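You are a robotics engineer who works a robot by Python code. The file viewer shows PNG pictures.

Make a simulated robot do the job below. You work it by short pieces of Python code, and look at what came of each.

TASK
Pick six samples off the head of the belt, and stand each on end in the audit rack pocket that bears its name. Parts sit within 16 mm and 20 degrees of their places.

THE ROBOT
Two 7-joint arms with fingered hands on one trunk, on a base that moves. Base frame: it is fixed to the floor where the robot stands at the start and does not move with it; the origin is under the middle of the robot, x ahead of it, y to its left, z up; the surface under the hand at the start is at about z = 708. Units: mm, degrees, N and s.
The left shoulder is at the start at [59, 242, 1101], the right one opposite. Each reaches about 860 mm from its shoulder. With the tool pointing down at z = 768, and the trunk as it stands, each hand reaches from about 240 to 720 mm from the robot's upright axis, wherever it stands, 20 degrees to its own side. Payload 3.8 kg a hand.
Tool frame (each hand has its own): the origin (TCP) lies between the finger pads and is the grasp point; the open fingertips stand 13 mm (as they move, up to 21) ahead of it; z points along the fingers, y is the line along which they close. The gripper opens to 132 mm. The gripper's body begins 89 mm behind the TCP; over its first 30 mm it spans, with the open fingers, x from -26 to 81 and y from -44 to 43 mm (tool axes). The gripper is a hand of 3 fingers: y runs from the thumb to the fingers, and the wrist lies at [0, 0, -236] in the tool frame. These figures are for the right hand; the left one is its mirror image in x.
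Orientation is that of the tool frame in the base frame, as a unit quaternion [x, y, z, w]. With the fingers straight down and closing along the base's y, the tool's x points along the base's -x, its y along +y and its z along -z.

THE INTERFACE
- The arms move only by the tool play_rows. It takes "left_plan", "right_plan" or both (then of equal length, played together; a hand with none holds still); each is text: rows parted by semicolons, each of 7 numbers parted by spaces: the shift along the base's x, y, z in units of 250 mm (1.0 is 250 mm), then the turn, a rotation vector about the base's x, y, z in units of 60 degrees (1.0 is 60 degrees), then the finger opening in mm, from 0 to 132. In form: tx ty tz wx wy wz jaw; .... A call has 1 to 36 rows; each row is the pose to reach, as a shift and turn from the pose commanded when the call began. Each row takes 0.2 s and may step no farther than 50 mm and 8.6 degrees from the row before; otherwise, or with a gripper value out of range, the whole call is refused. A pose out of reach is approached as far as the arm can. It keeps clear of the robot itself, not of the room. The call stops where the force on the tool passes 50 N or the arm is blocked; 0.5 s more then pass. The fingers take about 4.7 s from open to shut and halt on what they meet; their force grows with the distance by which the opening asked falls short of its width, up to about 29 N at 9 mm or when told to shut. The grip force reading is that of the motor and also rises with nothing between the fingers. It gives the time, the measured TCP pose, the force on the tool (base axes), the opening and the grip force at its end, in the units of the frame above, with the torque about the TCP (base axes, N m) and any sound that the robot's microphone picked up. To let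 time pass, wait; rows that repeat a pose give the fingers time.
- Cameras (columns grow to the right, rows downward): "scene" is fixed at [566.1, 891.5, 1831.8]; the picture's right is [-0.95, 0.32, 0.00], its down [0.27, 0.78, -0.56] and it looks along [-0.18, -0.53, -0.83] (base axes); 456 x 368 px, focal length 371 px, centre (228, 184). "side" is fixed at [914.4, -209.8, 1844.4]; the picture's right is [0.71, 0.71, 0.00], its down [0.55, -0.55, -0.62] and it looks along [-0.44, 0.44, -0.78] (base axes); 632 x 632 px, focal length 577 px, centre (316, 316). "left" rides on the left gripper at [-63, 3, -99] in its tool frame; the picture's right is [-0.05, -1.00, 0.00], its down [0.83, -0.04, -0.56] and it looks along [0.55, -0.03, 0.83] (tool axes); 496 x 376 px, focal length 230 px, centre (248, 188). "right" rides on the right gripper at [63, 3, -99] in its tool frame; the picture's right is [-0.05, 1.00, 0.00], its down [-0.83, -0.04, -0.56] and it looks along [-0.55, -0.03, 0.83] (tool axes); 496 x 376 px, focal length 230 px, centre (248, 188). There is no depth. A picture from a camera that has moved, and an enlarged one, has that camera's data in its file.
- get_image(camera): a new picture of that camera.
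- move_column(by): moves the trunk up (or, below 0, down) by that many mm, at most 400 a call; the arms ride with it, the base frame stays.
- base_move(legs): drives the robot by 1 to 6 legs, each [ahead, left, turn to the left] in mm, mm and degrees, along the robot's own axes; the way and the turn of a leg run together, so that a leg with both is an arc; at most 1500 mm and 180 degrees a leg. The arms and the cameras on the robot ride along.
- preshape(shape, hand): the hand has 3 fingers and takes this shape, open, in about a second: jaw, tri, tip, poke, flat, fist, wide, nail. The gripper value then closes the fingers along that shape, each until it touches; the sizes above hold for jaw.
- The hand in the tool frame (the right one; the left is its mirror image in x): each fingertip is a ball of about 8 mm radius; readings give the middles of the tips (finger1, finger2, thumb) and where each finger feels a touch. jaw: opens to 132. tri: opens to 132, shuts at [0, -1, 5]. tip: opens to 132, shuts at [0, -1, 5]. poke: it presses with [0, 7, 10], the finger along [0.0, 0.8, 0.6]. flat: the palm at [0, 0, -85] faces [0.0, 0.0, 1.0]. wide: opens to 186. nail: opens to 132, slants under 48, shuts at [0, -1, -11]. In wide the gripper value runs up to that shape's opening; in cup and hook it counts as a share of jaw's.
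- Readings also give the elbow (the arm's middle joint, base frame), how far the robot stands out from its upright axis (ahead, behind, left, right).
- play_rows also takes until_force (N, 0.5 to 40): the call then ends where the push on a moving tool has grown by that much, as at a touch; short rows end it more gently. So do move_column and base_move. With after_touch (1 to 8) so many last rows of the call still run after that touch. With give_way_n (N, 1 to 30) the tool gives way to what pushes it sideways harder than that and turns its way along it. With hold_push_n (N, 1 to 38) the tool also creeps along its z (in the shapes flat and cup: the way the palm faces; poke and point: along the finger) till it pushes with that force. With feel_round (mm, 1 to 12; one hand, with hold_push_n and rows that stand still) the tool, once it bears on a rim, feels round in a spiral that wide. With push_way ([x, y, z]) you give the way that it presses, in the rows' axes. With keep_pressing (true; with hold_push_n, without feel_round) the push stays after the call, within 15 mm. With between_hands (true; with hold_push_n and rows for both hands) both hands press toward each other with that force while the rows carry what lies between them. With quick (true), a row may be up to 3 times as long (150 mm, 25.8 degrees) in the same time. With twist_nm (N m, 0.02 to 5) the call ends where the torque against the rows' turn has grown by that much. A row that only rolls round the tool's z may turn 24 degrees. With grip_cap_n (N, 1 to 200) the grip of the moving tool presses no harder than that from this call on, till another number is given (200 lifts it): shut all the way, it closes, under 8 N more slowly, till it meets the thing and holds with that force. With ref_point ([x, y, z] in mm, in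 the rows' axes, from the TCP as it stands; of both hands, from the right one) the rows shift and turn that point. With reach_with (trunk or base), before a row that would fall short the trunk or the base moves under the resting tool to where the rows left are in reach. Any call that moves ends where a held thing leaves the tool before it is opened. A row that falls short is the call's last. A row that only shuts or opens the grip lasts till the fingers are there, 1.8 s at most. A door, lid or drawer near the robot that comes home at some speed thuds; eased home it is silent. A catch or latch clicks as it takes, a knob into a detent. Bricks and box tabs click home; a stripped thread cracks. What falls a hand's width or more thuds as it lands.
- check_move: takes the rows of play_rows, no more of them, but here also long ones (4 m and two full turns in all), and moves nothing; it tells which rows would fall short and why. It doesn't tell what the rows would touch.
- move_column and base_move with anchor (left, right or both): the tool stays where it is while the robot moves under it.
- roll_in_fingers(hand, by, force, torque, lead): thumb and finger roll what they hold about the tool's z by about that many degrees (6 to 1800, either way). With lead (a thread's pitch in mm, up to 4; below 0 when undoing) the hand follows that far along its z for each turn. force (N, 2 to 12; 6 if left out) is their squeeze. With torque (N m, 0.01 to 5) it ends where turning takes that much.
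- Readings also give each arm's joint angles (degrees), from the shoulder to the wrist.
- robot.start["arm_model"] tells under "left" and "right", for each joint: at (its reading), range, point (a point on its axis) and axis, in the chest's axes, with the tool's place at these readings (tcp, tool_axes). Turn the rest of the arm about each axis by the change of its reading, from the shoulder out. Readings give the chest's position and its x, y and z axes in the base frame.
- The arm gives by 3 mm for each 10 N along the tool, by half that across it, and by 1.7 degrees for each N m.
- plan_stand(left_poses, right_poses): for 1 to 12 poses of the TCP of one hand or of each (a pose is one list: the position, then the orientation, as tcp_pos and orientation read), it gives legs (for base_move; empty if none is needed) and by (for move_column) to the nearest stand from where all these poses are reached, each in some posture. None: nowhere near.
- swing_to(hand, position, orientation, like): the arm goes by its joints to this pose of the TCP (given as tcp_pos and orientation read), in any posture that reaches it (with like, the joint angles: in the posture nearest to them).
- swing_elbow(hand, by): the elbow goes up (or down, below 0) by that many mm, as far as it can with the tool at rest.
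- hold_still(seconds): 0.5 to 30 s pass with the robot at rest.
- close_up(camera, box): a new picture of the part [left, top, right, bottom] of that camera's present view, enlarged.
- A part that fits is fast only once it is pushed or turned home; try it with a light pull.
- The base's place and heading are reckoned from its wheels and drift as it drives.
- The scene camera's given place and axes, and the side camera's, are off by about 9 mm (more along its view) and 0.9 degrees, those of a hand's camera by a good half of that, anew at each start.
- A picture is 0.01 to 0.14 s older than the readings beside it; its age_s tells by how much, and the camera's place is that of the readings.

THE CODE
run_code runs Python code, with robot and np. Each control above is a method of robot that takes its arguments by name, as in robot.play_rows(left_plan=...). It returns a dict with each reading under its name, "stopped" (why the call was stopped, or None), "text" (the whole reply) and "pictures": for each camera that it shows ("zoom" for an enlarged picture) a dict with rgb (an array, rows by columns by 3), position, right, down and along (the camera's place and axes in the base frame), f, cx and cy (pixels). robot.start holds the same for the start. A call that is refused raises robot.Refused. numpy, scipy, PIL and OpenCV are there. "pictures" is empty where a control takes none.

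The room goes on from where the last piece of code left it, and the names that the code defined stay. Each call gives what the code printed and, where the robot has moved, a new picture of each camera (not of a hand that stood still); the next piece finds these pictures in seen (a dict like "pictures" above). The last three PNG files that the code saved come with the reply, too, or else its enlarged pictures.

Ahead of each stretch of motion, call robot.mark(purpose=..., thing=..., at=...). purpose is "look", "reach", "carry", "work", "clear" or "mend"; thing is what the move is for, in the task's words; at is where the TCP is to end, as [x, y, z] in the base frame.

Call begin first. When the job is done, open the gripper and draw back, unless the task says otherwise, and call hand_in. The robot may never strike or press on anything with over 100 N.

Request:
begin()

```text
The code runs in /workdir/runs/start0.
time_s: 0.0
left_tcp_pos: [353.2, 355.5, 1222.4]
left_orientation: [0.0, 1.0, 0.0, 0.0]
left_ft_force: [-0.1, -0.5, 0.5]
left_wrist_torque: [-0.01, 0.04, -0.01]
left_finger_gap: 132.1
left_grasp_force: 0.1
left_shape: jaw
left_fingertips: [[-12.3, 73.5, 5.2], [12.2, 73.8, 4.9], [0.5, -75.1, 3.6]]
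left_joint angles: [28.6, 137.2, 21.6, 91.1, -40.3, 108.7, -64.8]
left_elbow: [96.9, 454.3, 1341.8]
right_tcp_pos: [438.6, 26.1, 988.2]
right_orientation: [0.001, 1.0, 0.0, 0.001]
right_ft_force: [0.0, 0.0, -0.2]
right_wrist_torque: [-0.03, -0.01, -0.01]
right_finger_gap: 131.9
right_grasp_force: 0.0
right_shape: jaw
right_fingertips: [[12.1, 74.3, 4.8], [-11.7, 73.7, 5.0], [-0.1, -73.7, 3.9]]
right_joint angles: [108.4, 31.1, -53.8, 96.1, 91.1, -109.6, -1.9]
right_elbow: [400.9, -250.5, 1122.0]
trunk travel left (down, up): [-409.0, 73.0]
robot x, y, heading: [4.0, -2.6, -0.1]
stands out: [483.0, 280.0, 534.0, 320.0]
chest position: [30.3, -0.8, 1110.5]
chest axes: [[0.9235, 0.0, -0.3837], [0.0, 1.0, 0.0], [0.3837, 0.0, 0.9235]]
at 0 s; pictures: scene, right, left, side
```

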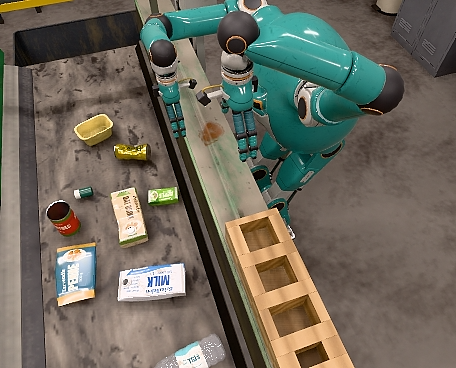

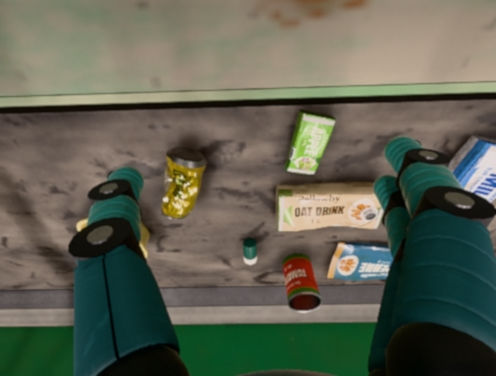

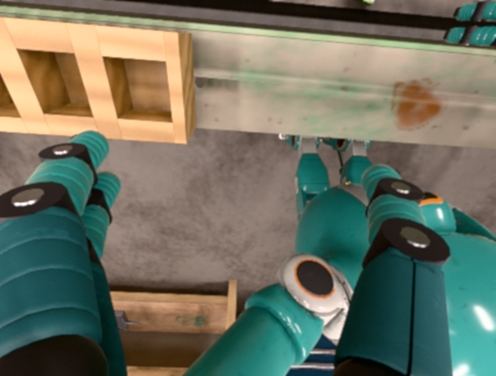

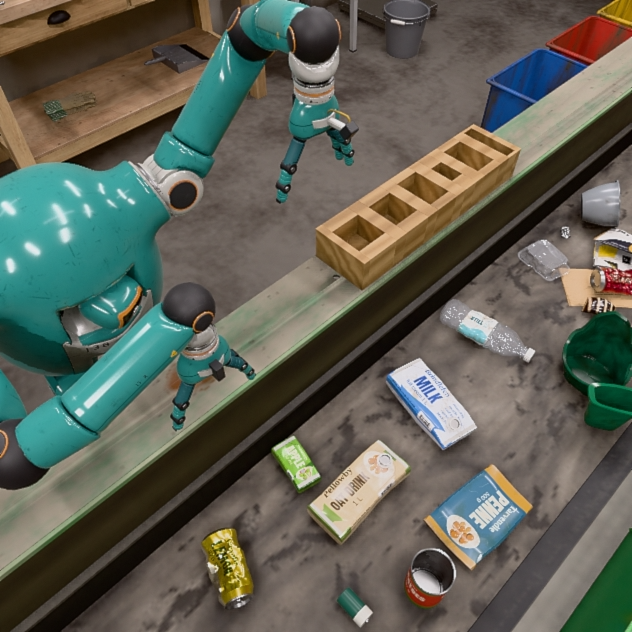

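```python
print(robot.start.keys())
print(robot.start['text'])
print(robot.start['arm_model'])
for k,v in robot.start['pictures'].items():
    print(k,{a:b for a,b in v.items() if a!='rgb'})
r=robot.close_up(camera='side',box=[300,110,540,300])
r=robot.close_up(camera='scene',box=[200,190,380,368])
r=robot.close_up(camera='left',box=[0,0,220,165])
```

```text
dict_keys(['stopped', 'text', 'time_s', 'left_tcp_pos', 'left_orientation', 'left_ft_force', 'left_wrist_torque', 'left_finger_gap', 'left_grasp_force', 'left_shape', 'left_fingertips', 'left_joint angles', 'left_elbow', 'right_tcp_pos', 'right_orientation', 'right_ft_force', 'right_wrist_torque', 'right_finger_gap', 'right_grasp_force', 'right_shape', 'right_fingertips', 'right_joint angles', 'right_elbow', 'trunk travel left (down, up)', 'robot x, y, heading', 'stands out', 'chest position', 'chest axes', 'pictures', 'arm_model'])
time_s: 0.0
left_tcp_pos: [353.2, 355.5, 1222.4]
left_orientation: [0.0, 1.0, 0.0, 0.0]
left_ft_force: [-0.1, -0.5, 0.5]
left_wrist_torque: [-0.01, 0.04, -0.01]
left_finger_gap: 132.1
left_grasp_force: 0.1
left_shape: jaw
left_fingertips: [[-12.3, 73.5, 5.2], [12.2, 73.8, 4.9], [0.5, -75.1, 3.6]]
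left_joint angles: [28.6, 137.2, 21.6, 91.1, -40.3, 108.7, -64.8]
left_elbow: [96.9, 454.3, 1341.8]
right_tcp_pos: [438.6, 26.1, 988.2]
right_orientation: [0.001, 1.0, 0.0, 0.001]
right_ft_force: [0.0, 0.0, -0.2]
right_wrist_torque: [-0.03, -0.01, -0.01]
right_finger_gap: 131.9
right_grasp_force: 0.0
right_shape: jaw
right_fingertips: [[12.1, 74.3, 4.8], [-11.7, 73.7, 5.0], [-0.1, -73.7, 3.9]]
right_joint angles: [108.4, 31.1, -53.8, 96.1, 91.1, -109.6, -1.9]
right_elbow: [400.9, -250.5, 1122.0]
trunk travel left (down, up): [-409.0, 73.0]
robot x, y, heading: [4.0, -2.6, -0.1]
stands out: [483.0, 280.0, 534.0, 320.0]
chest position: [30.3, -0.8, 1110.5]
chest axes: [[0.9235, 0.0, -0.3837], [0.0, 1.0, 0.0], [0.3837, 0.0, 0.9235]]
{'left': {'at': [28.62, 137.22, 21.62, 91.1, -40.31, 108.75, -64.76], 'range': [[-66.0, 170.0], [-23.0, 147.0], [-147.0, 147.0], [2.0, 144.0], [-164.0, 164.0], [-115.0, 115.0], [-172.0, 172.0]], 'point': [[20.0, 173.9, 0.0], [29.8, 242.2, 2.4], [6.6, 309.6, 67.7], [-27.9, 455.4, 239.1], [29.0, 437.4, 319.0], [164.1, 355.6, 445.5], [185.2, 355.6, 394.7]], 'axis': [[0.0, -0.9553, -0.2955], [0.8778, -0.1416, 0.4577], [0.2398, -0.6972, -0.6755], [0.709, 0.6011, -0.3688], [-0.6677, 0.4038, -0.6254], [0.3938, 0.9045, 0.1636], [-0.3837, 0.0, 0.9235]], 'slides': [False, False, False, False, False, False, False], 'tcp': [254.8, 355.6, 227.3], 'tool_axes': [[-0.9235, 0.0, -0.3837], [0.0, 1.0, 0.0], [0.3837, 0.0, -0.9235]]}, 'right': {'at': [108.41, 31.08, -53.85, 96.06, 91.08, -109.55, -1.9], 'range': [[-66.0, 170.0], [-23.0, 147.0], [-147.0, 147.0], [2.0, 144.0], [-164.0, 164.0], [-115.0, 115.0], [-172.0, 172.0]], 'point': [[20.0, -173.9, 0.0], [39.4, -235.0, 25.6], [128.4, -248.4, 60.8], [336.2, -252.2, 153.7], [353.8, -163.6, 196.1], [333.7, 26.9, 261.1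], [354.8, 27.0, 210.3]], 'axis': [[0.0, -0.9553, 0.2955], [0.3159, -0.2804, -0.9064], [0.921, -0.1388, 0.3639], [-0.3895, -0.334, 0.8584], [-0.0996, 0.9418, 0.3212], [0.9228, -0.0332, 0.3837], [0.384, 0.0002, -0.9234]], 'slides': [False, False, False, False, False, False, False], 'tcp': [424.4, 27.0, 42.8], 'tool_axes': [[-0.9234, 0.0001, -0.384], [0.0, 1.0, 0.0002], [0.384, 0.0002, -0.9234]]}}
scene {'position': array([ 566.1,  891.5, 1831.8]), 'right': array([-0.946 ,  0.3242,  0.    ]), 'down': array([ 0.2687,  0.7841, -0.5594]), 'along': array([-0.1814, -0.5292, -0.8289]), 'f': 370.6, 'cx': 228.0, 'cy': 184.0, 'age_s': 0.118}
right {'position': array([ 374.7,   30.4, 1085.5]), 'right': array([5.150e-02, 9.986e-01, 9.000e-04]), 'down': array([ 0.8302, -0.0434,  0.5558]), 'along': array([ 0.5551, -0.028 , -0.8314]), 'f': 229.7, 'cx': 248.0, 'cy': 188.0, 'age_s': 0.02}
left {'position': array([ 413.6,  359.7, 1322.1]), 'right': array([ 5.140e-02, -9.986e-01,  6.000e-04]), 'down': array([-0.8314, -0.0424,  0.5541]), 'along': array([-0.5533, -0.0289, -0.8324]), 'f': 229.7, 'cx': 248.0, 'cy': 188.0, 'age_s': 0.043}
side {'position': array([ 914.4, -209.8, 1844.4]), 'right': array([0.7074, 0.7068, 0.    ]), 'down': array([ 0.5536, -0.5541, -0.6218]), 'along': array([-0.4395,  0.4398, -0.7832]), 'f': 576.7, 'cx': 316.0, 'cy': 316.0, 'age_s': 0.118}
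at 0 s; pictures: 002_zoom.png, 003_zoom.png, 004_zoom.png
```

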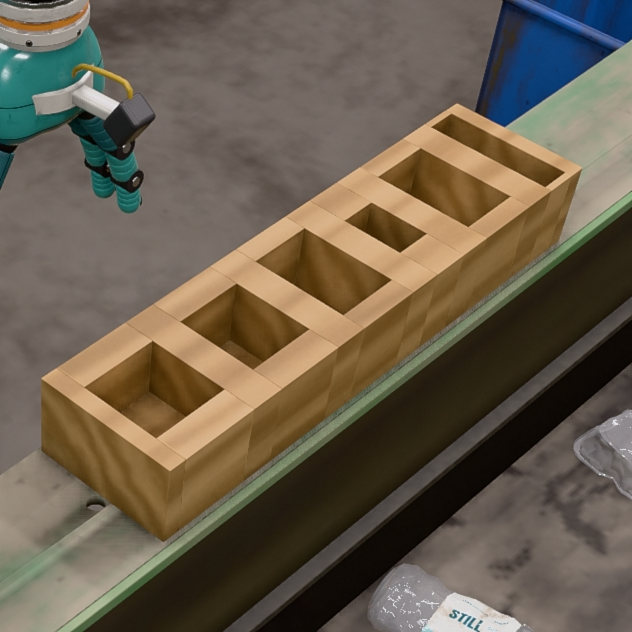

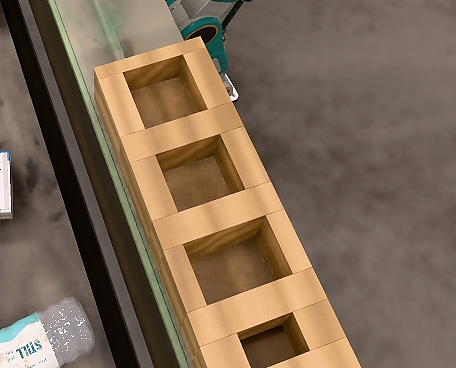

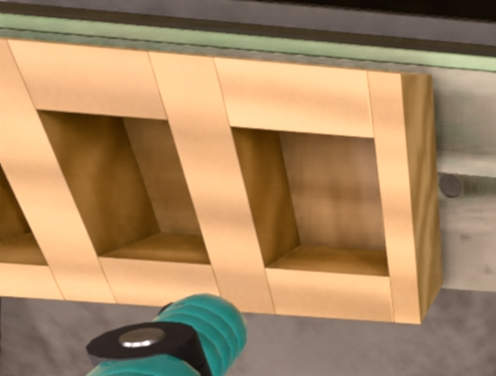

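```python
from PIL import Image
Z={}
def zoom(cam,box,name=None,up=1):
    r=robot.close_up(camera=cam,box=box)
    p=r['pictures']['zoom']
    if name:
        Z[name]=p
        im=Image.fromarray(p['rgb'])
        if up!=1: im=im.resize((int(im.width*up),int(im.height*up)),Image.LANCZOS)
        im.save(name+'.png')
    return p
p=zoom('side',[180,410,400,630],'a',1.5)
print({a:b for a,b in p.items() if a!='rgb'})
p=zoom('side',[370,280,570,480],'b',1.5)
p=zoom('side',[340,440,540,632],'c',1.5)
```

```text
{'position': array([ 914.4, -209.8, 1844.4]), 'right': array([0.7074, 0.7068, 0.    ]), 'down': array([ 0.5536, -0.5541, -0.6218]), 'along': array([-0.4395,  0.4398, -0.7832]), 'f': 1656.7, 'cx': 390.7, 'cy': -270.0, 'age_s': 0.118}
at 0 s; pictures: a.png, b.png, c.png
```

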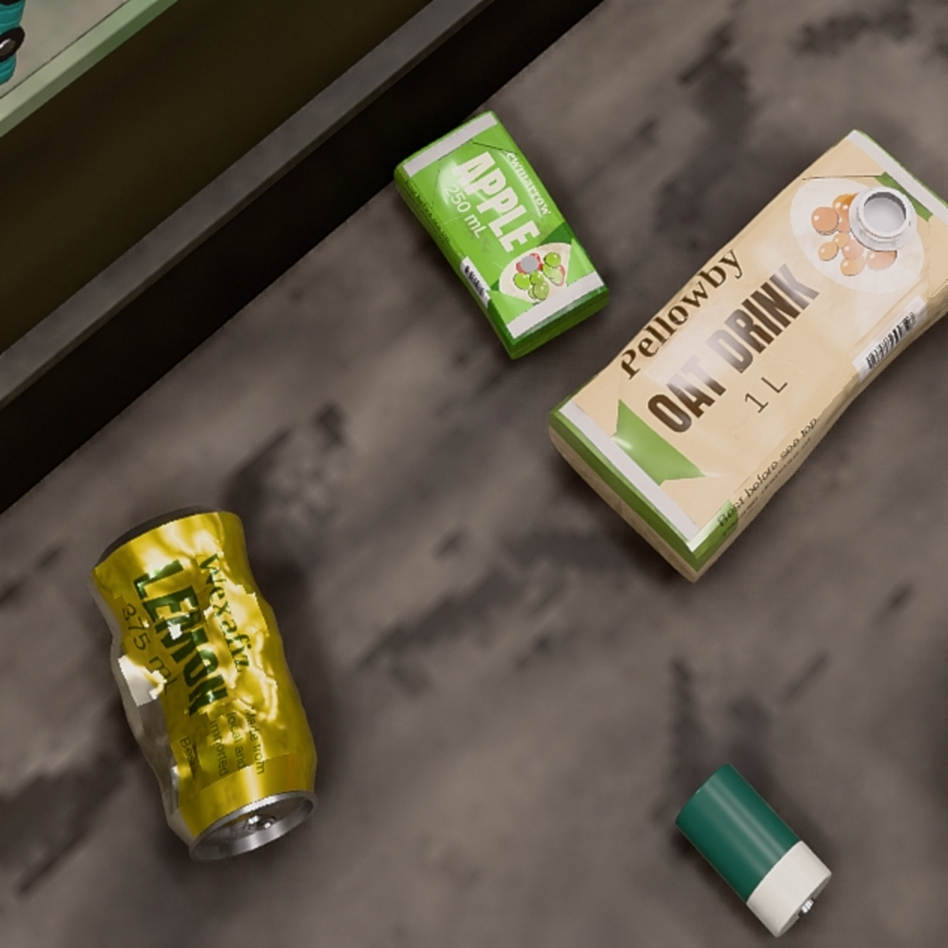

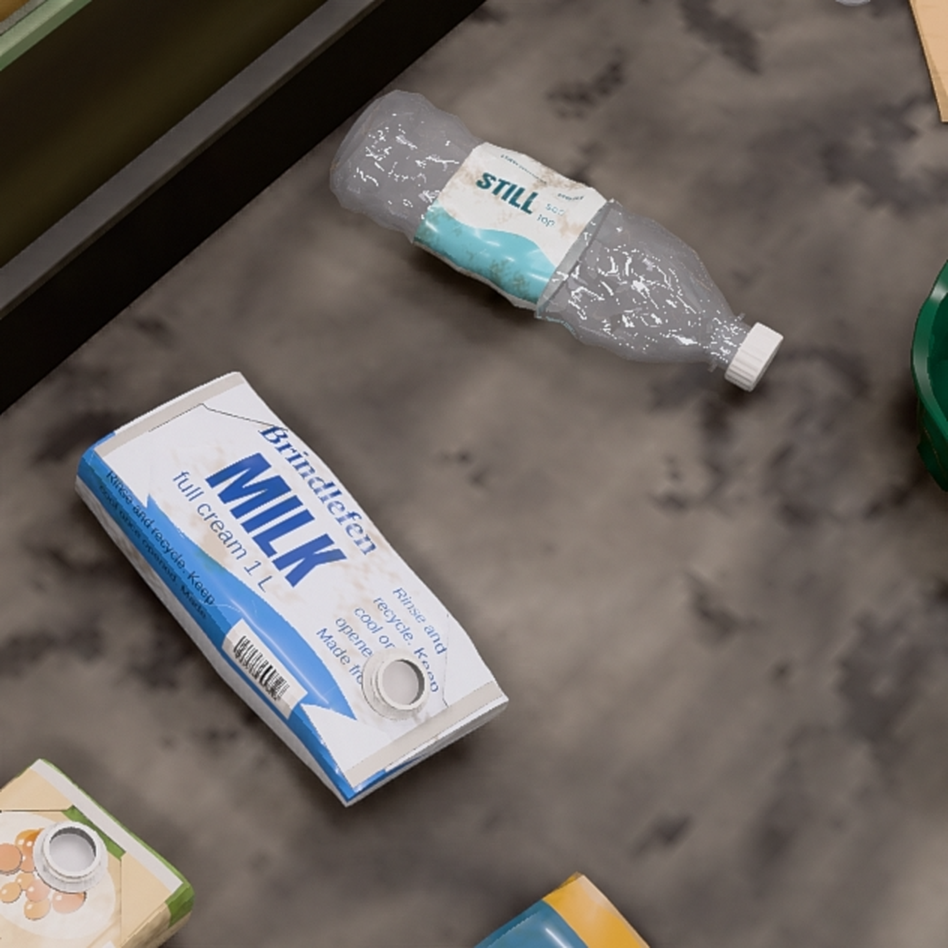

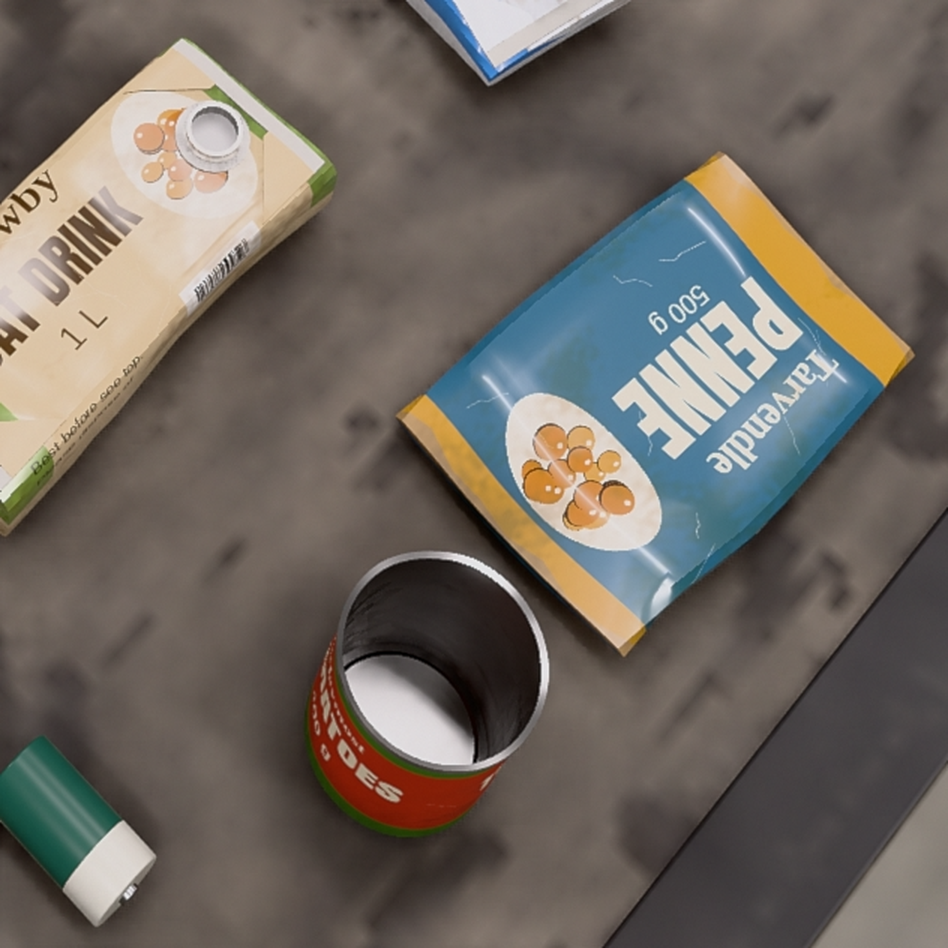

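```python
p=zoom('side',[432,160,632,440],'d',1.5)
p=zoom('scene',[20,90,220,260],'e',2)
p=zoom('scene',[30,200,240,368],'f',2)
```

```text
at 0 s; pictures: d.png, e.png, f.png
```

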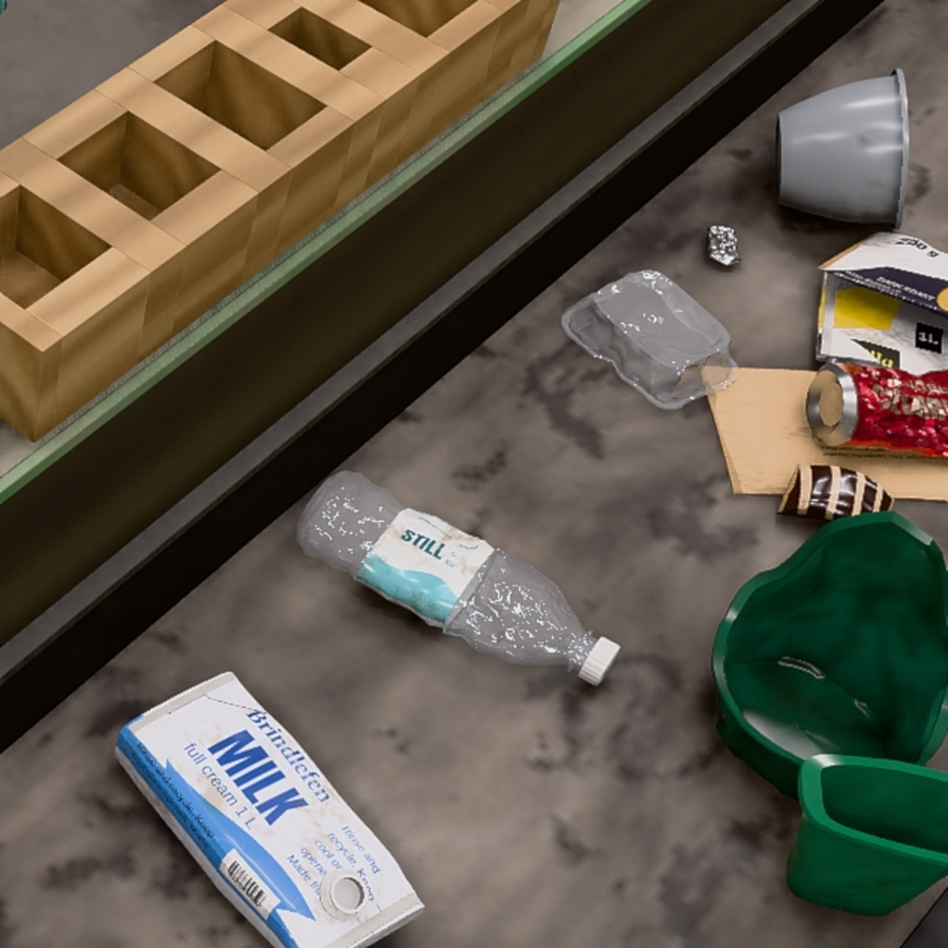

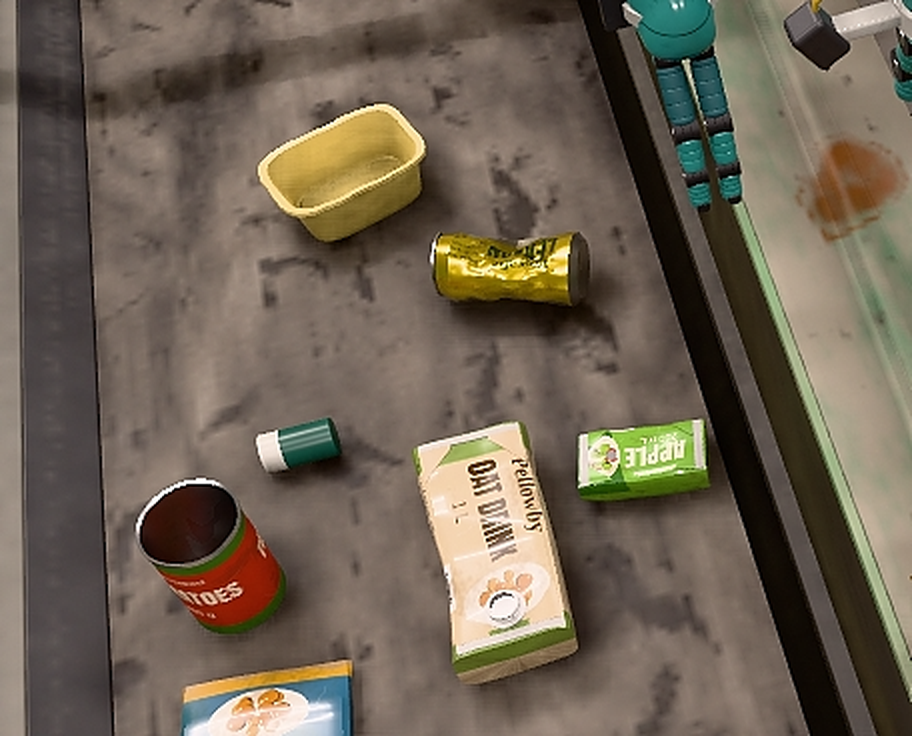

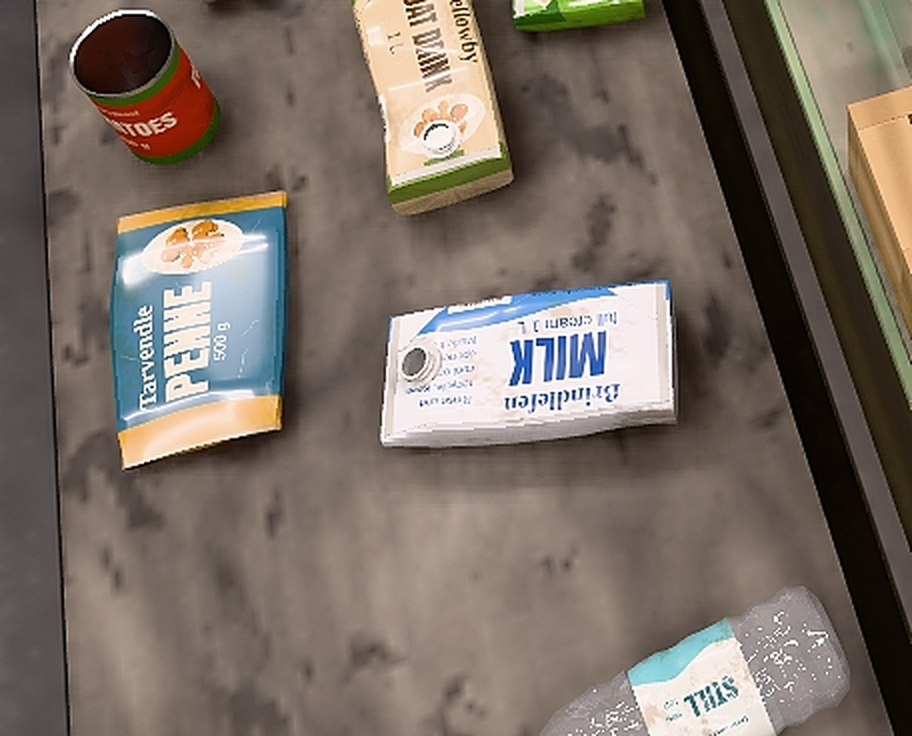

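```python
from scipy.spatial.transform import Rotation as Rot
import cv2
S0=robot.start['pictures']
def ray(p,u,v):
    d=p['along']+p['right']*(u-p['cx'])/p['f']+p['down']*(v-p['cy'])/p['f']
    return np.array(p['position'],float),d/np.linalg.norm(d)
def proj(p,X):
    d=np.asarray(X,float)-p['position']
    z=d@p['along']
    return np.stack([p['cx']+p['f']*(d@p['right'])/z,p['cy']+p['f']*(d@p['down'])/z],-1)
def onz(p,u,v,z):
    o,d=ray(p,u,v); return o+d*(z-o[2])/d[2]
def tri(*obs):
    A=np.zeros((3,3));b=np.zeros(3);rs=[]
    for p,u,v in obs:
        o,d=ray(p,u,v);M=np.eye(3)-np.outer(d,d);A+=M;b+=M@o;rs.append((o,d))
    X=np.linalg.solve(A,b)
    return X.round(1),[round(float(np.linalg.norm(np.cross(X-o,d))),1) for o,d in rs]
np.set_printoptions(suppress=True,precision=3,linewidth=160)
zoom('side',[305,180,425,300],'r1',1.5)
zoom('side',[410,110,530,230],'r2',1.5)
zoom('scene',[215,200,325,290],'r3',2)
```

```text
at 0 s; pictures: r1.png, r2.png, r3.png
```

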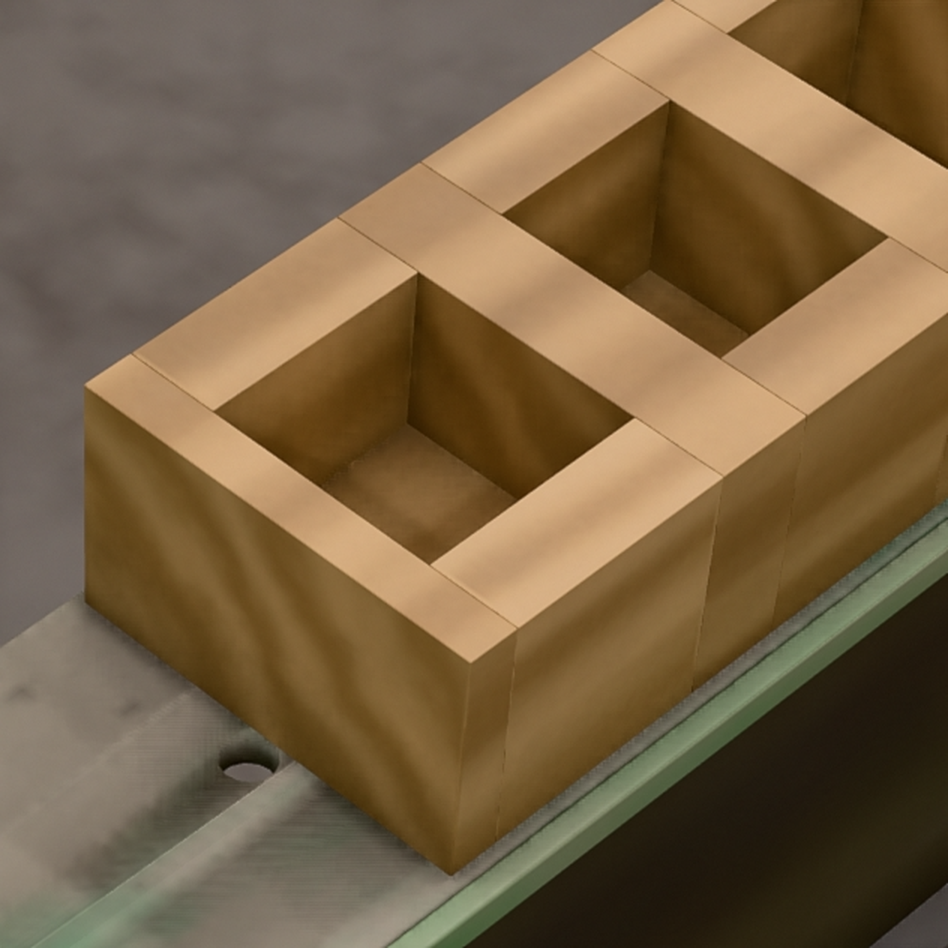

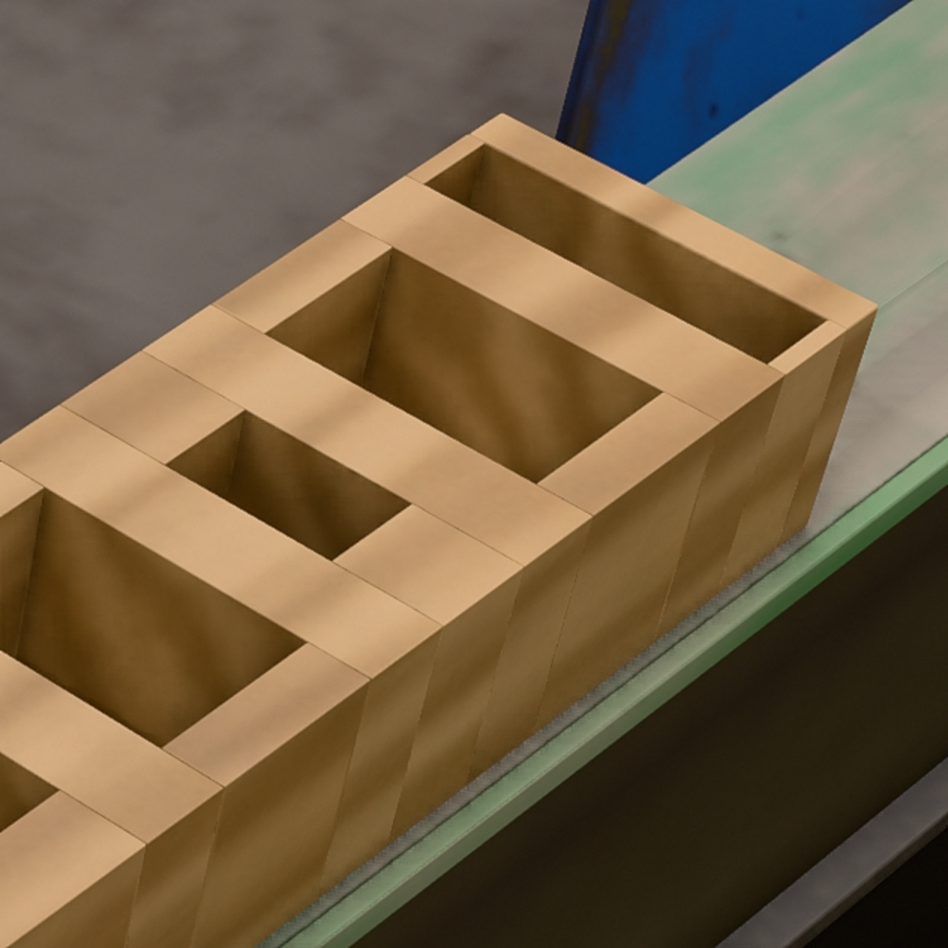

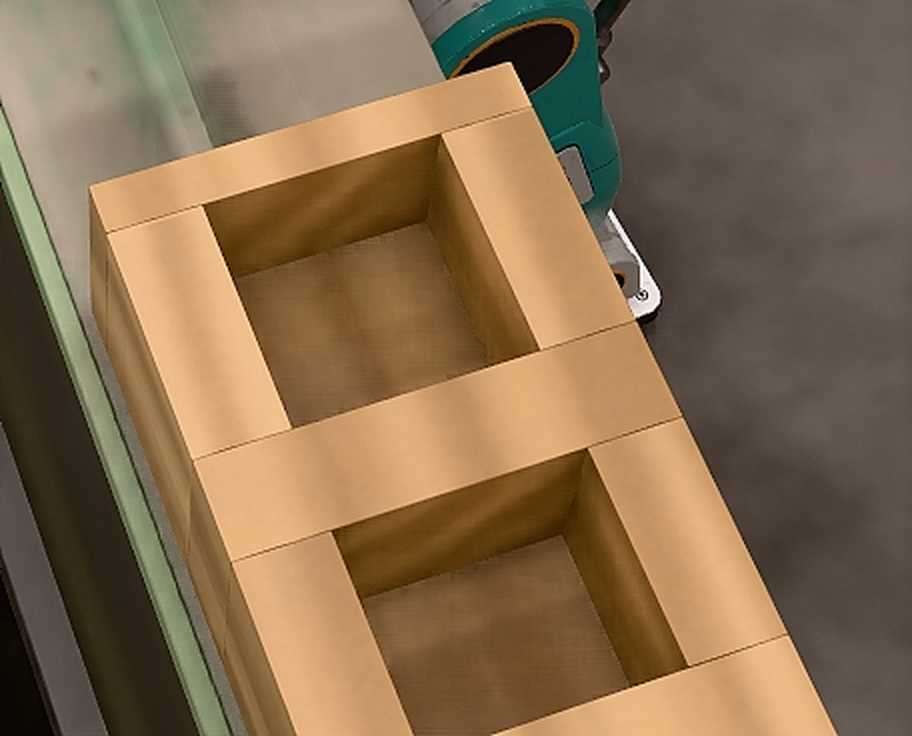

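```python
def scaled(p,up):
    q=dict(p);q['f']=p['f']*up;q['cx']=p['cx']*up;q['cy']=p['cy']*up;return q
for n,u in dict(a=1.5,b=1.5,c=1.5,d=1.5,e=2,f=2,r1=1.5,r2=1.5,r3=2).items():
    Z[n]=scaled(Z[n],u); Z[n]['rgb']=np.array(Image.open(n+'.png')); Z[n]['cam']='side' if u==1.5 else 'scene'
def zoom(cam,box,name,up=None):
    if up is None: up=1.5 if cam=='side' else 2
    r=robot.close_up(camera=cam,box=[int(b) for b in box])
    p=r['pictures']['zoom']
    im=Image.fromarray(p['rgb'])
    im=im.resize((int(im.width*up),int(im.height*up)),Image.LANCZOS)
    im.save(name+'.png')
    q=scaled(p,up);q['rgb']=np.array(im);q['cam']=cam
    Z[name]=q
    return q
zoom('left',[0,0,220,165],'l1')
zoom('right',[140,100,400,320],'h1')
zoom('scene',[235,265,365,368],'r4')
```

```text
at 0 s; pictures: l1.png, h1.png, r4.png
```

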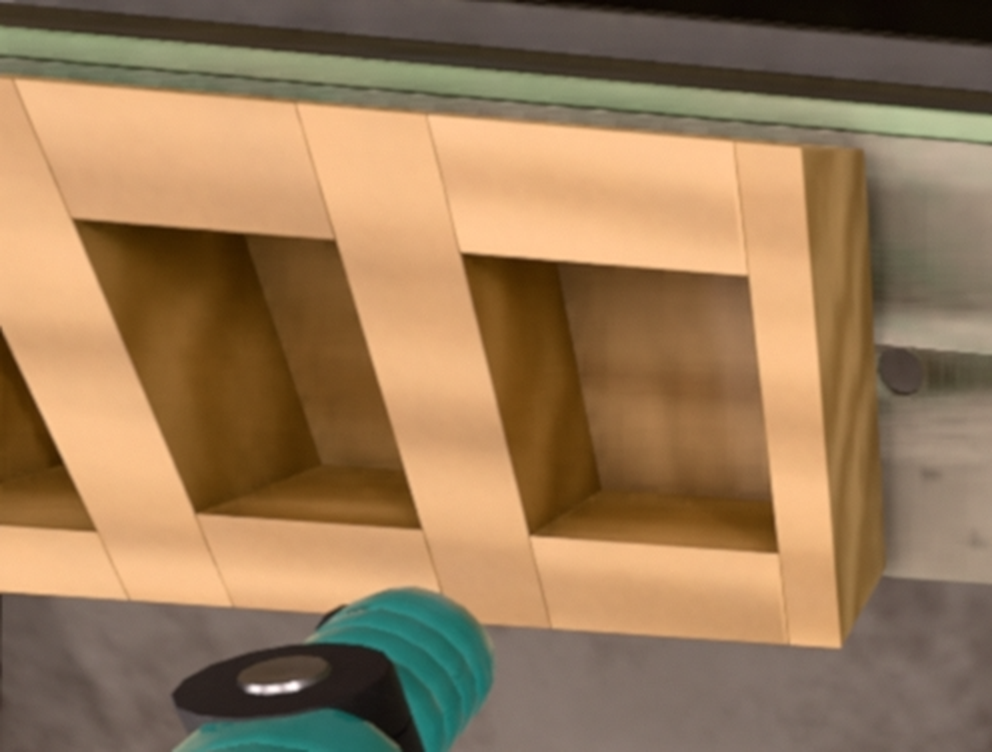

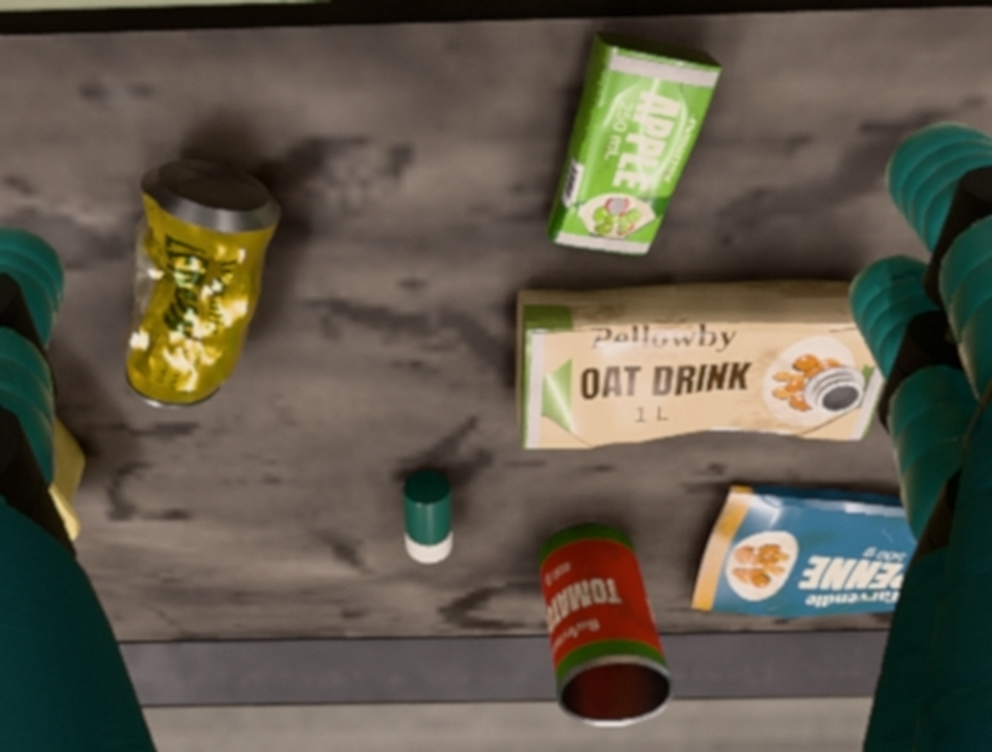

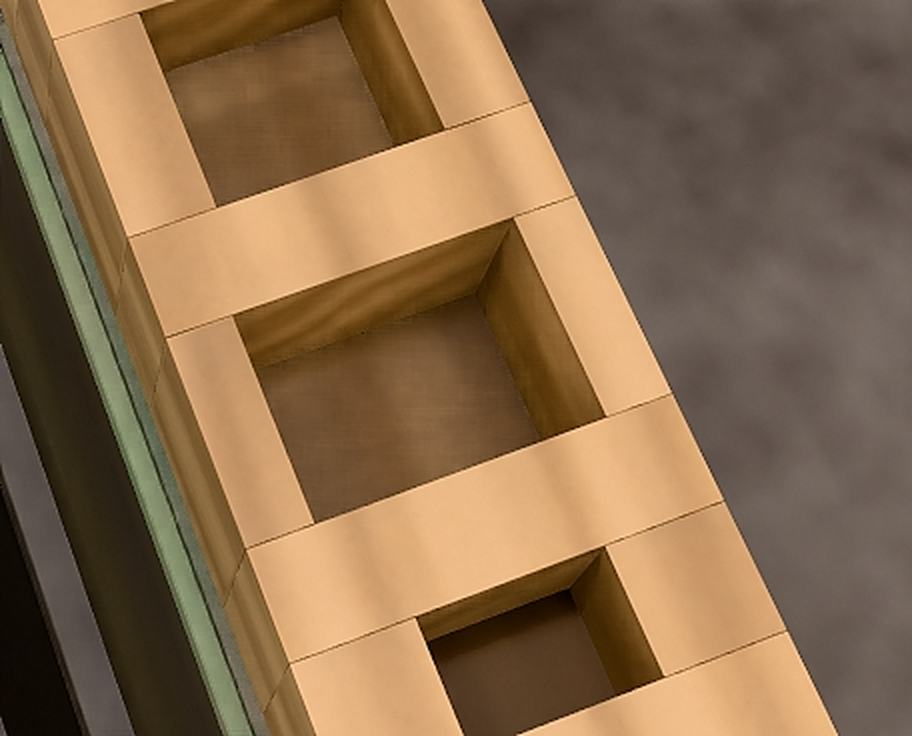

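```python
def Rq(q): return Rot.from_quat(q).as_matrix()
def tipsW(r,h):
    return np.array(r[h+'_tcp_pos'])+np.array(r[h+'_fingertips'])@Rq(r[h+'_orientation']).T
def overlay(name,pts,out=None,p=None,rad=None):
    p=p or Z[name]; im=p['rgb'].copy()
    for i,X in enumerate(pts):
        uv=proj(p,X)
        rr=4 if rad is None else int(rad*p['f']/((X-p['position'])@p['along']))
        cv2.circle(im,(int(uv[0]),int(uv[1])),rr,(255,0,255),1)
    Image.fromarray(im).save((out or name)+'.png')
T=np.vstack([tipsW(robot.start,'left'),tipsW(robot.start,'right')])
print(T)
zoom('side',[260,110,370,220],'t1');overlay('t1',T,rad=8)
zoom('side',[160,335,270,445],'t2');overlay('t2',T,rad=8)
zoom('scene',[160,90,270,180],'t3');overlay('t3',T,rad=8)
for n in ['t1','t2','t3']: print(proj(Z[n],T))
```

```text
[[ 365.5    429.    1217.2  ]
 [ 341.     429.3   1217.5  ]
 [ 352.7    280.4   1218.8  ]
 [ 426.658  100.424  983.376]
 [ 450.457   99.776  983.224]
 [ 438.56   -47.6    984.3  ]]
[[ 792.563  461.836]
 [ 706.25   407.977]
 [ 217.076  765.237]
 [-127.164 2228.585]
 [ -53.316 2300.098]
 [-673.719 2720.927]]
[[ 1654.463 -1477.364]
 [ 1568.15  -1531.223]
 [ 1078.976 -1173.963]
 [  734.736   289.385]
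 [  808.584   360.898]
 [  188.181   781.727]]
[[715.064 489.961]
 [803.054 466.527]
 [575.487  94.604]
 [233.356 284.983]
 [172.016 299.185]
 [106.784  33.765]]
at 0 s; pictures: t1.png, t2.png, t3.png
```

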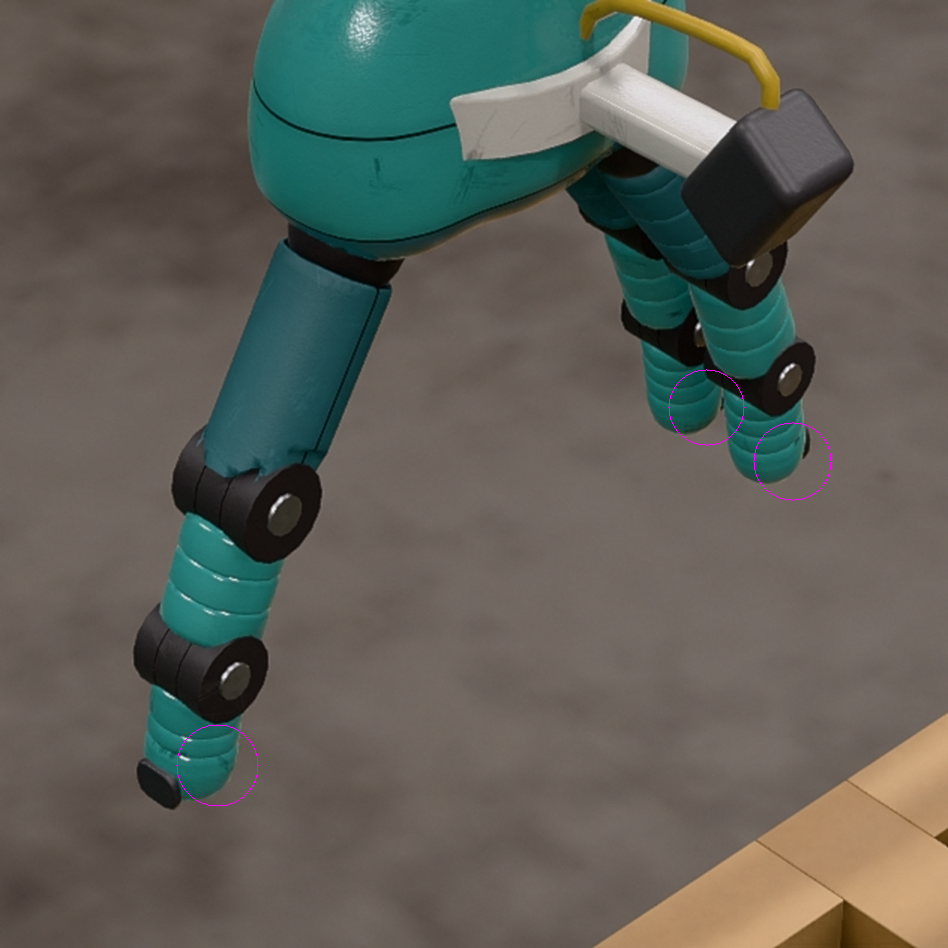

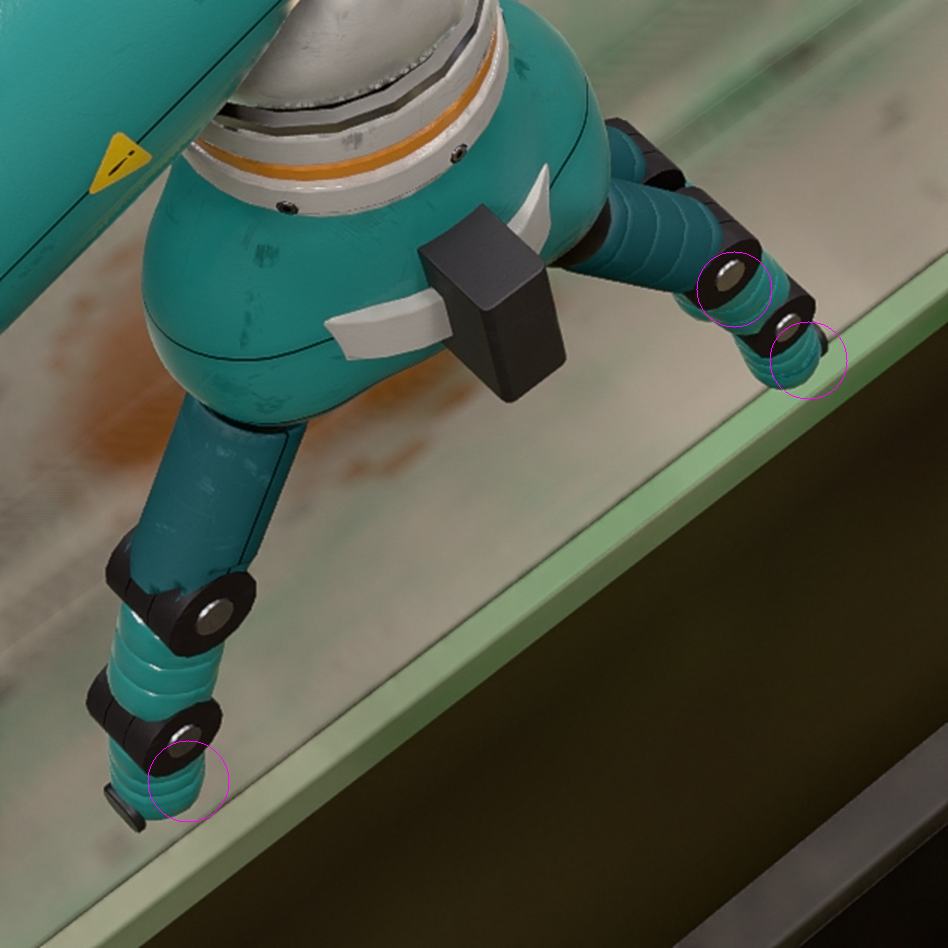

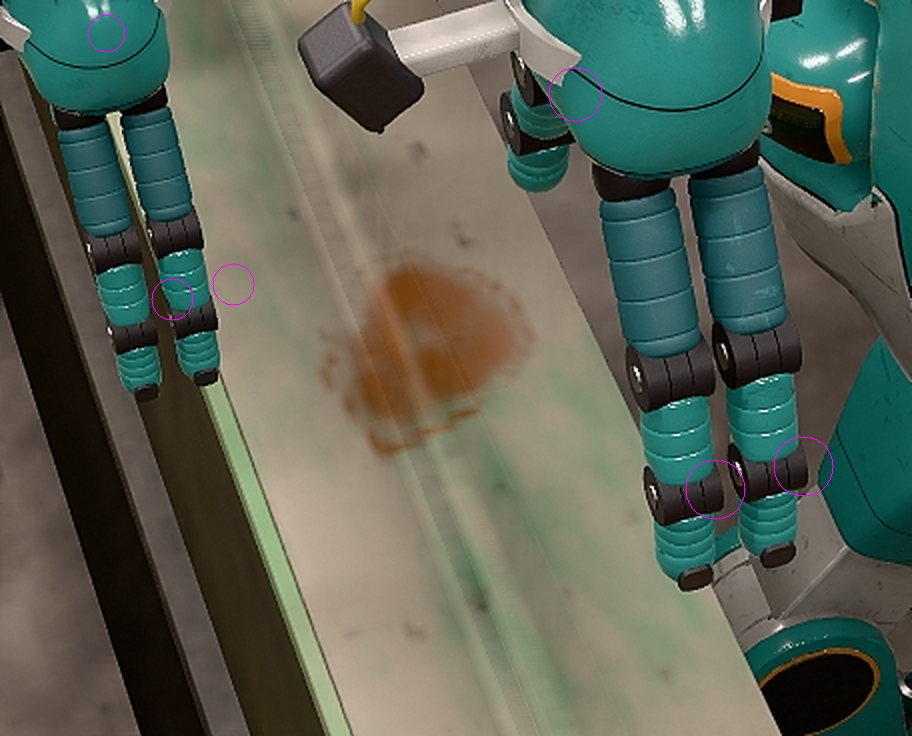

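```python
from scipy.optimize import least_squares
for n in Z:
    if Z[n]['cam'] in('left','right') and 'R' not in Z[n]: pass
OBS={
'A':[('r1',85,386),('r3',511,62),('l1',841,647)],
'B':[('r1',471,662),('r3',90,186),('l1',802,147)],
'Ab':[('r1',85,602),('l1',886,571)],
'Bb':[('r1',452,875),('l1',863,150)],
'1mm':[('r1',215,411),('r3',441,134),('l1',778,553)],
'1mp':[('r1',418,272),('r3',540,350),('l1',531,535)],
'1pp':[('r1',635,418),('r3',291,429),('l1',461,253)],
'1pm':[('r1',431,565),('r3',203,206),('l1',748,276)],
'2mm':[('r1',502,213),('r3',588,448),('l1',421,529)],
'2mp':[('r1',670,100),('r3',690,667),('l1',197,513),('r4',444,128)],
'2pp':[('r1',889,237),('l1',74,218),('r4',217,207)],
'2pm':[('r1',723,358),('r3',332,531),('l1',334,240),('r4',140,13)],
'1fl':[('r1',408,423),('l1',599,489)],
'2fl':[('r1',651,269),('l1',320,465)],
'3mm':[('r1',727,34),('r4',513,218)],
'3mp':[('r2',44,489),('r4',607,416)],
'3pp':[('r2',306,642),('r4',315,523)],
'3pm':[('r2',163,747),('r4',234,316)],
'4mm':[('r2',166,465),('r4',606,547)],
'4mp':[('r2',245,410),('r4',665,677)],
'4pm':[('r2',333,560),('r4',416,618)],
'straw':[('a',528,263),('h1',617,205),('e',611,455)],
'oat':[('a',884,214),('e',505,606),('h1',841,398)],
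'milk':[('b',400,682),('f',416,362)],
'pe1':[('c',397,416),('f',285,191),('h1',731,487)],
'pe2':[('c',624,657),('f',119,207),('h1',692,608)],
'pe3':[('c',914,354),('f',123,469)],
'pe4':[('c',722,152),('f',282,428)],
'tin':[('c',443,661),('e',189,522),('h1',614,690)],
}
KN=[(T[0],'t1',767,447),(T[1],'t1',683,397),(T[2],'t1',192,757),(T[4],'t2',784,352),(T[5],'t2',160,778),
(T[0],'t3',686,558),(T[1],'t3',769,536),(T[2],'t3',537,165),(T[3],'t3',200,364),(T[4],'t3',141,378)]
CAMS=['side','scene','left','right']
COR={c:np.zeros(6) for c in CAMS}
def corr(p,c=None,cam=None):
    if c is None: c=COR[cam or p['cam']]
    M=np.stack([p['right'],p['down'],p['along']],1)
    M2=M@Rot.from_rotvec(np.radians(c[3:])).as_matrix()
    q=dict(p);q['position']=np.array(p['position'])+M@c[:3];q['right'],q['down'],q['along']=M2.T
    return q
def bundle(level,verbose=True):
    names=list(OBS)
    X0=[tri(*[(corr(Z[n]),u,v) for n,u,v in OBS[k]])[0] for k in names]
    x0=np.concatenate([np.concatenate([COR[c] for c in CAMS]),np.ravel(X0)])
    def res(x):
        C={c:x[6*i:6*i+6] for i,c in enumerate(CAMS)}
        P=x[24:].reshape(-1,3);cache={}
        def cam(n):
            if n not in cache: cache[n]=corr(Z[n],C[Z[n]['cam']])
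            return cache[n]
        out=[]
        for k,X in zip(names,P):
            for n,u,v in OBS[k]:
                p=cam(n);s=(X-p['position'])@p['along']/p['f']
                out+=list((proj(p,X)-[u,v])*s/(0.5 if k[0] in '123456AB' else 1.0))
        for X,n,u,v in KN:
            p=cam(n);s=(X-p['position'])@p['along']/p['f']
            out+=list((proj(p,X)-[u,v])*s/1.2)
        for c in CAMS:
            k=1 if c in('side','scene') else .55
            out+=list(C[c]/(np.array([6,6,10,.6,.6,.6])*k))
        zs=np.array([P[names.index(k)][2] for k in level if k in names])
        out+=list((zs-zs.mean())/0.5)
        return np.array(out)
    s=least_squares(res,x0,loss='soft_l1',f_scale=2)
    for i,c in enumerate(CAMS): COR[c]=s.x[6*i:6*i+6]
    PT=dict(zip(names,s.x[24:].reshape(-1,3)))
    if verbose:
        print(s.cost,COR)
        for k in names: print(k,tri(*[(corr(Z[n]),u,v) for n,u,v in OBS[k]]))
    return PT
LEVEL=['A','B']+[a+b for a in '123456' for b in('mm','mp','pp','pm')]
PT=bundle(LEVEL)
for X,n,u,v in KN: print(n,proj(corr(Z[n]),X)-[u,v])
```

```text
30.172481312522144 {'side': array([ 5.049,  3.201,  3.118,  0.1  , -0.023,  0.032]), 'scene': array([2.699, 1.639, 4.497, 1.458, 0.34 , 0.82 ]), 'left': array([ 4.975,  1.526, -2.528, -0.028,  0.029, -0.07 ]), 'right': array([-3.443, -0.626, -6.009, -0.339, -0.422,  0.044])}
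A (array([267.3, 443.5, 986.3]), [0.2, 0.3, 0.1])
B (array([411.6, 440.3, 986.7]), [0.1, 0.2, 0.3])
Ab (array([266. , 444.1, 901.4]), [0.5, 0.5])
Bb (array([411.6, 440.8, 902.7]), [0.1, 0.1])
1mm (array([299.7, 460.9, 986.9]), [0.1, 0.2, 0.1])
1mp (array([301.2, 541.1, 986.7]), [0.3, 0.1, 0.3])
1pp (array([382. , 539.6, 986.5]), [0.2, 0.5, 0.4])
1pm (array([380.3, 459.2, 986.4]), [0.1, 0.1, 0.1])
2mm (array([301.5, 575.8, 987.2]), [0.1, 0.1, 0.2])
2mp (array([302.8, 646.9, 986.7]), [0.2, 0.5, 0.3, 0.4])
2pp (array([384.6, 645.4, 986.5]), [0.2, 0.1, 0.1])
2pm (array([383.2, 574.3, 986.9]), [0.4, 0.2, 0.2, 0.2])
1fl (array([300.6, 542.7, 928.5]), [0.4, 0.4])
2fl (array([302.3, 648.8, 921.5]), [0.1, 0.1])
3mm (array([295.1, 681.7, 986.7]), [0.1, 0.1])
3mp (array([296.2, 748.2, 986.4]), [0.1, 0.1])
3pp (array([395. , 746.1, 986.6]), [0.3, 0.3])
3pm (array([393.8, 680.1, 986.9]), [0.1, 0.1])
4mm (array([315.1, 782.7, 986.8]), [0.2, 0.2])
4mp (array([315.7, 821. , 986.8]), [0.0, 0.0])
4pm (array([378.1, 781.3, 987.1]), [0.0, 0.0])
straw (array([559.2, 114.3, 732.8]), [0.8, 0.3, 1.0])
oat (array([667.5, 239.7, 761.5]), [0.8, 1.4, 1.5])
milk (array([716.5, 405.1, 754.7]), [0.6, 0.6])
pe1 (array([791.8, 216.8, 712.5]), [0.9, 0.7, 0.9])
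pe2 (array([909.6, 199.8, 727.3]), [2.6, 2.5, 2.0])
pe3 (array([928. , 391.9, 709.5]), [0.6, 0.6])
pe4 (array([819.5, 404.9, 719.2]), [0.7, 0.7])
tin (array([868. , 122.5, 811.7]), [0.3, 0.3, 0.3])
t1 [2.82  4.139]
t1 [0.496 0.43 ]
t1 [-0.683 -2.608]
t2 [0.34  3.842]
t2 [ 0.257 -0.349]
t3 [-2.313 -0.141]
t3 [ 2.592 -2.771]
t3 [1.986 1.085]
t3 [ 1.592 -1.772]
t3 [-0.721 -0.806]
at 0 s; pictures: none, as the robot has not moved
```

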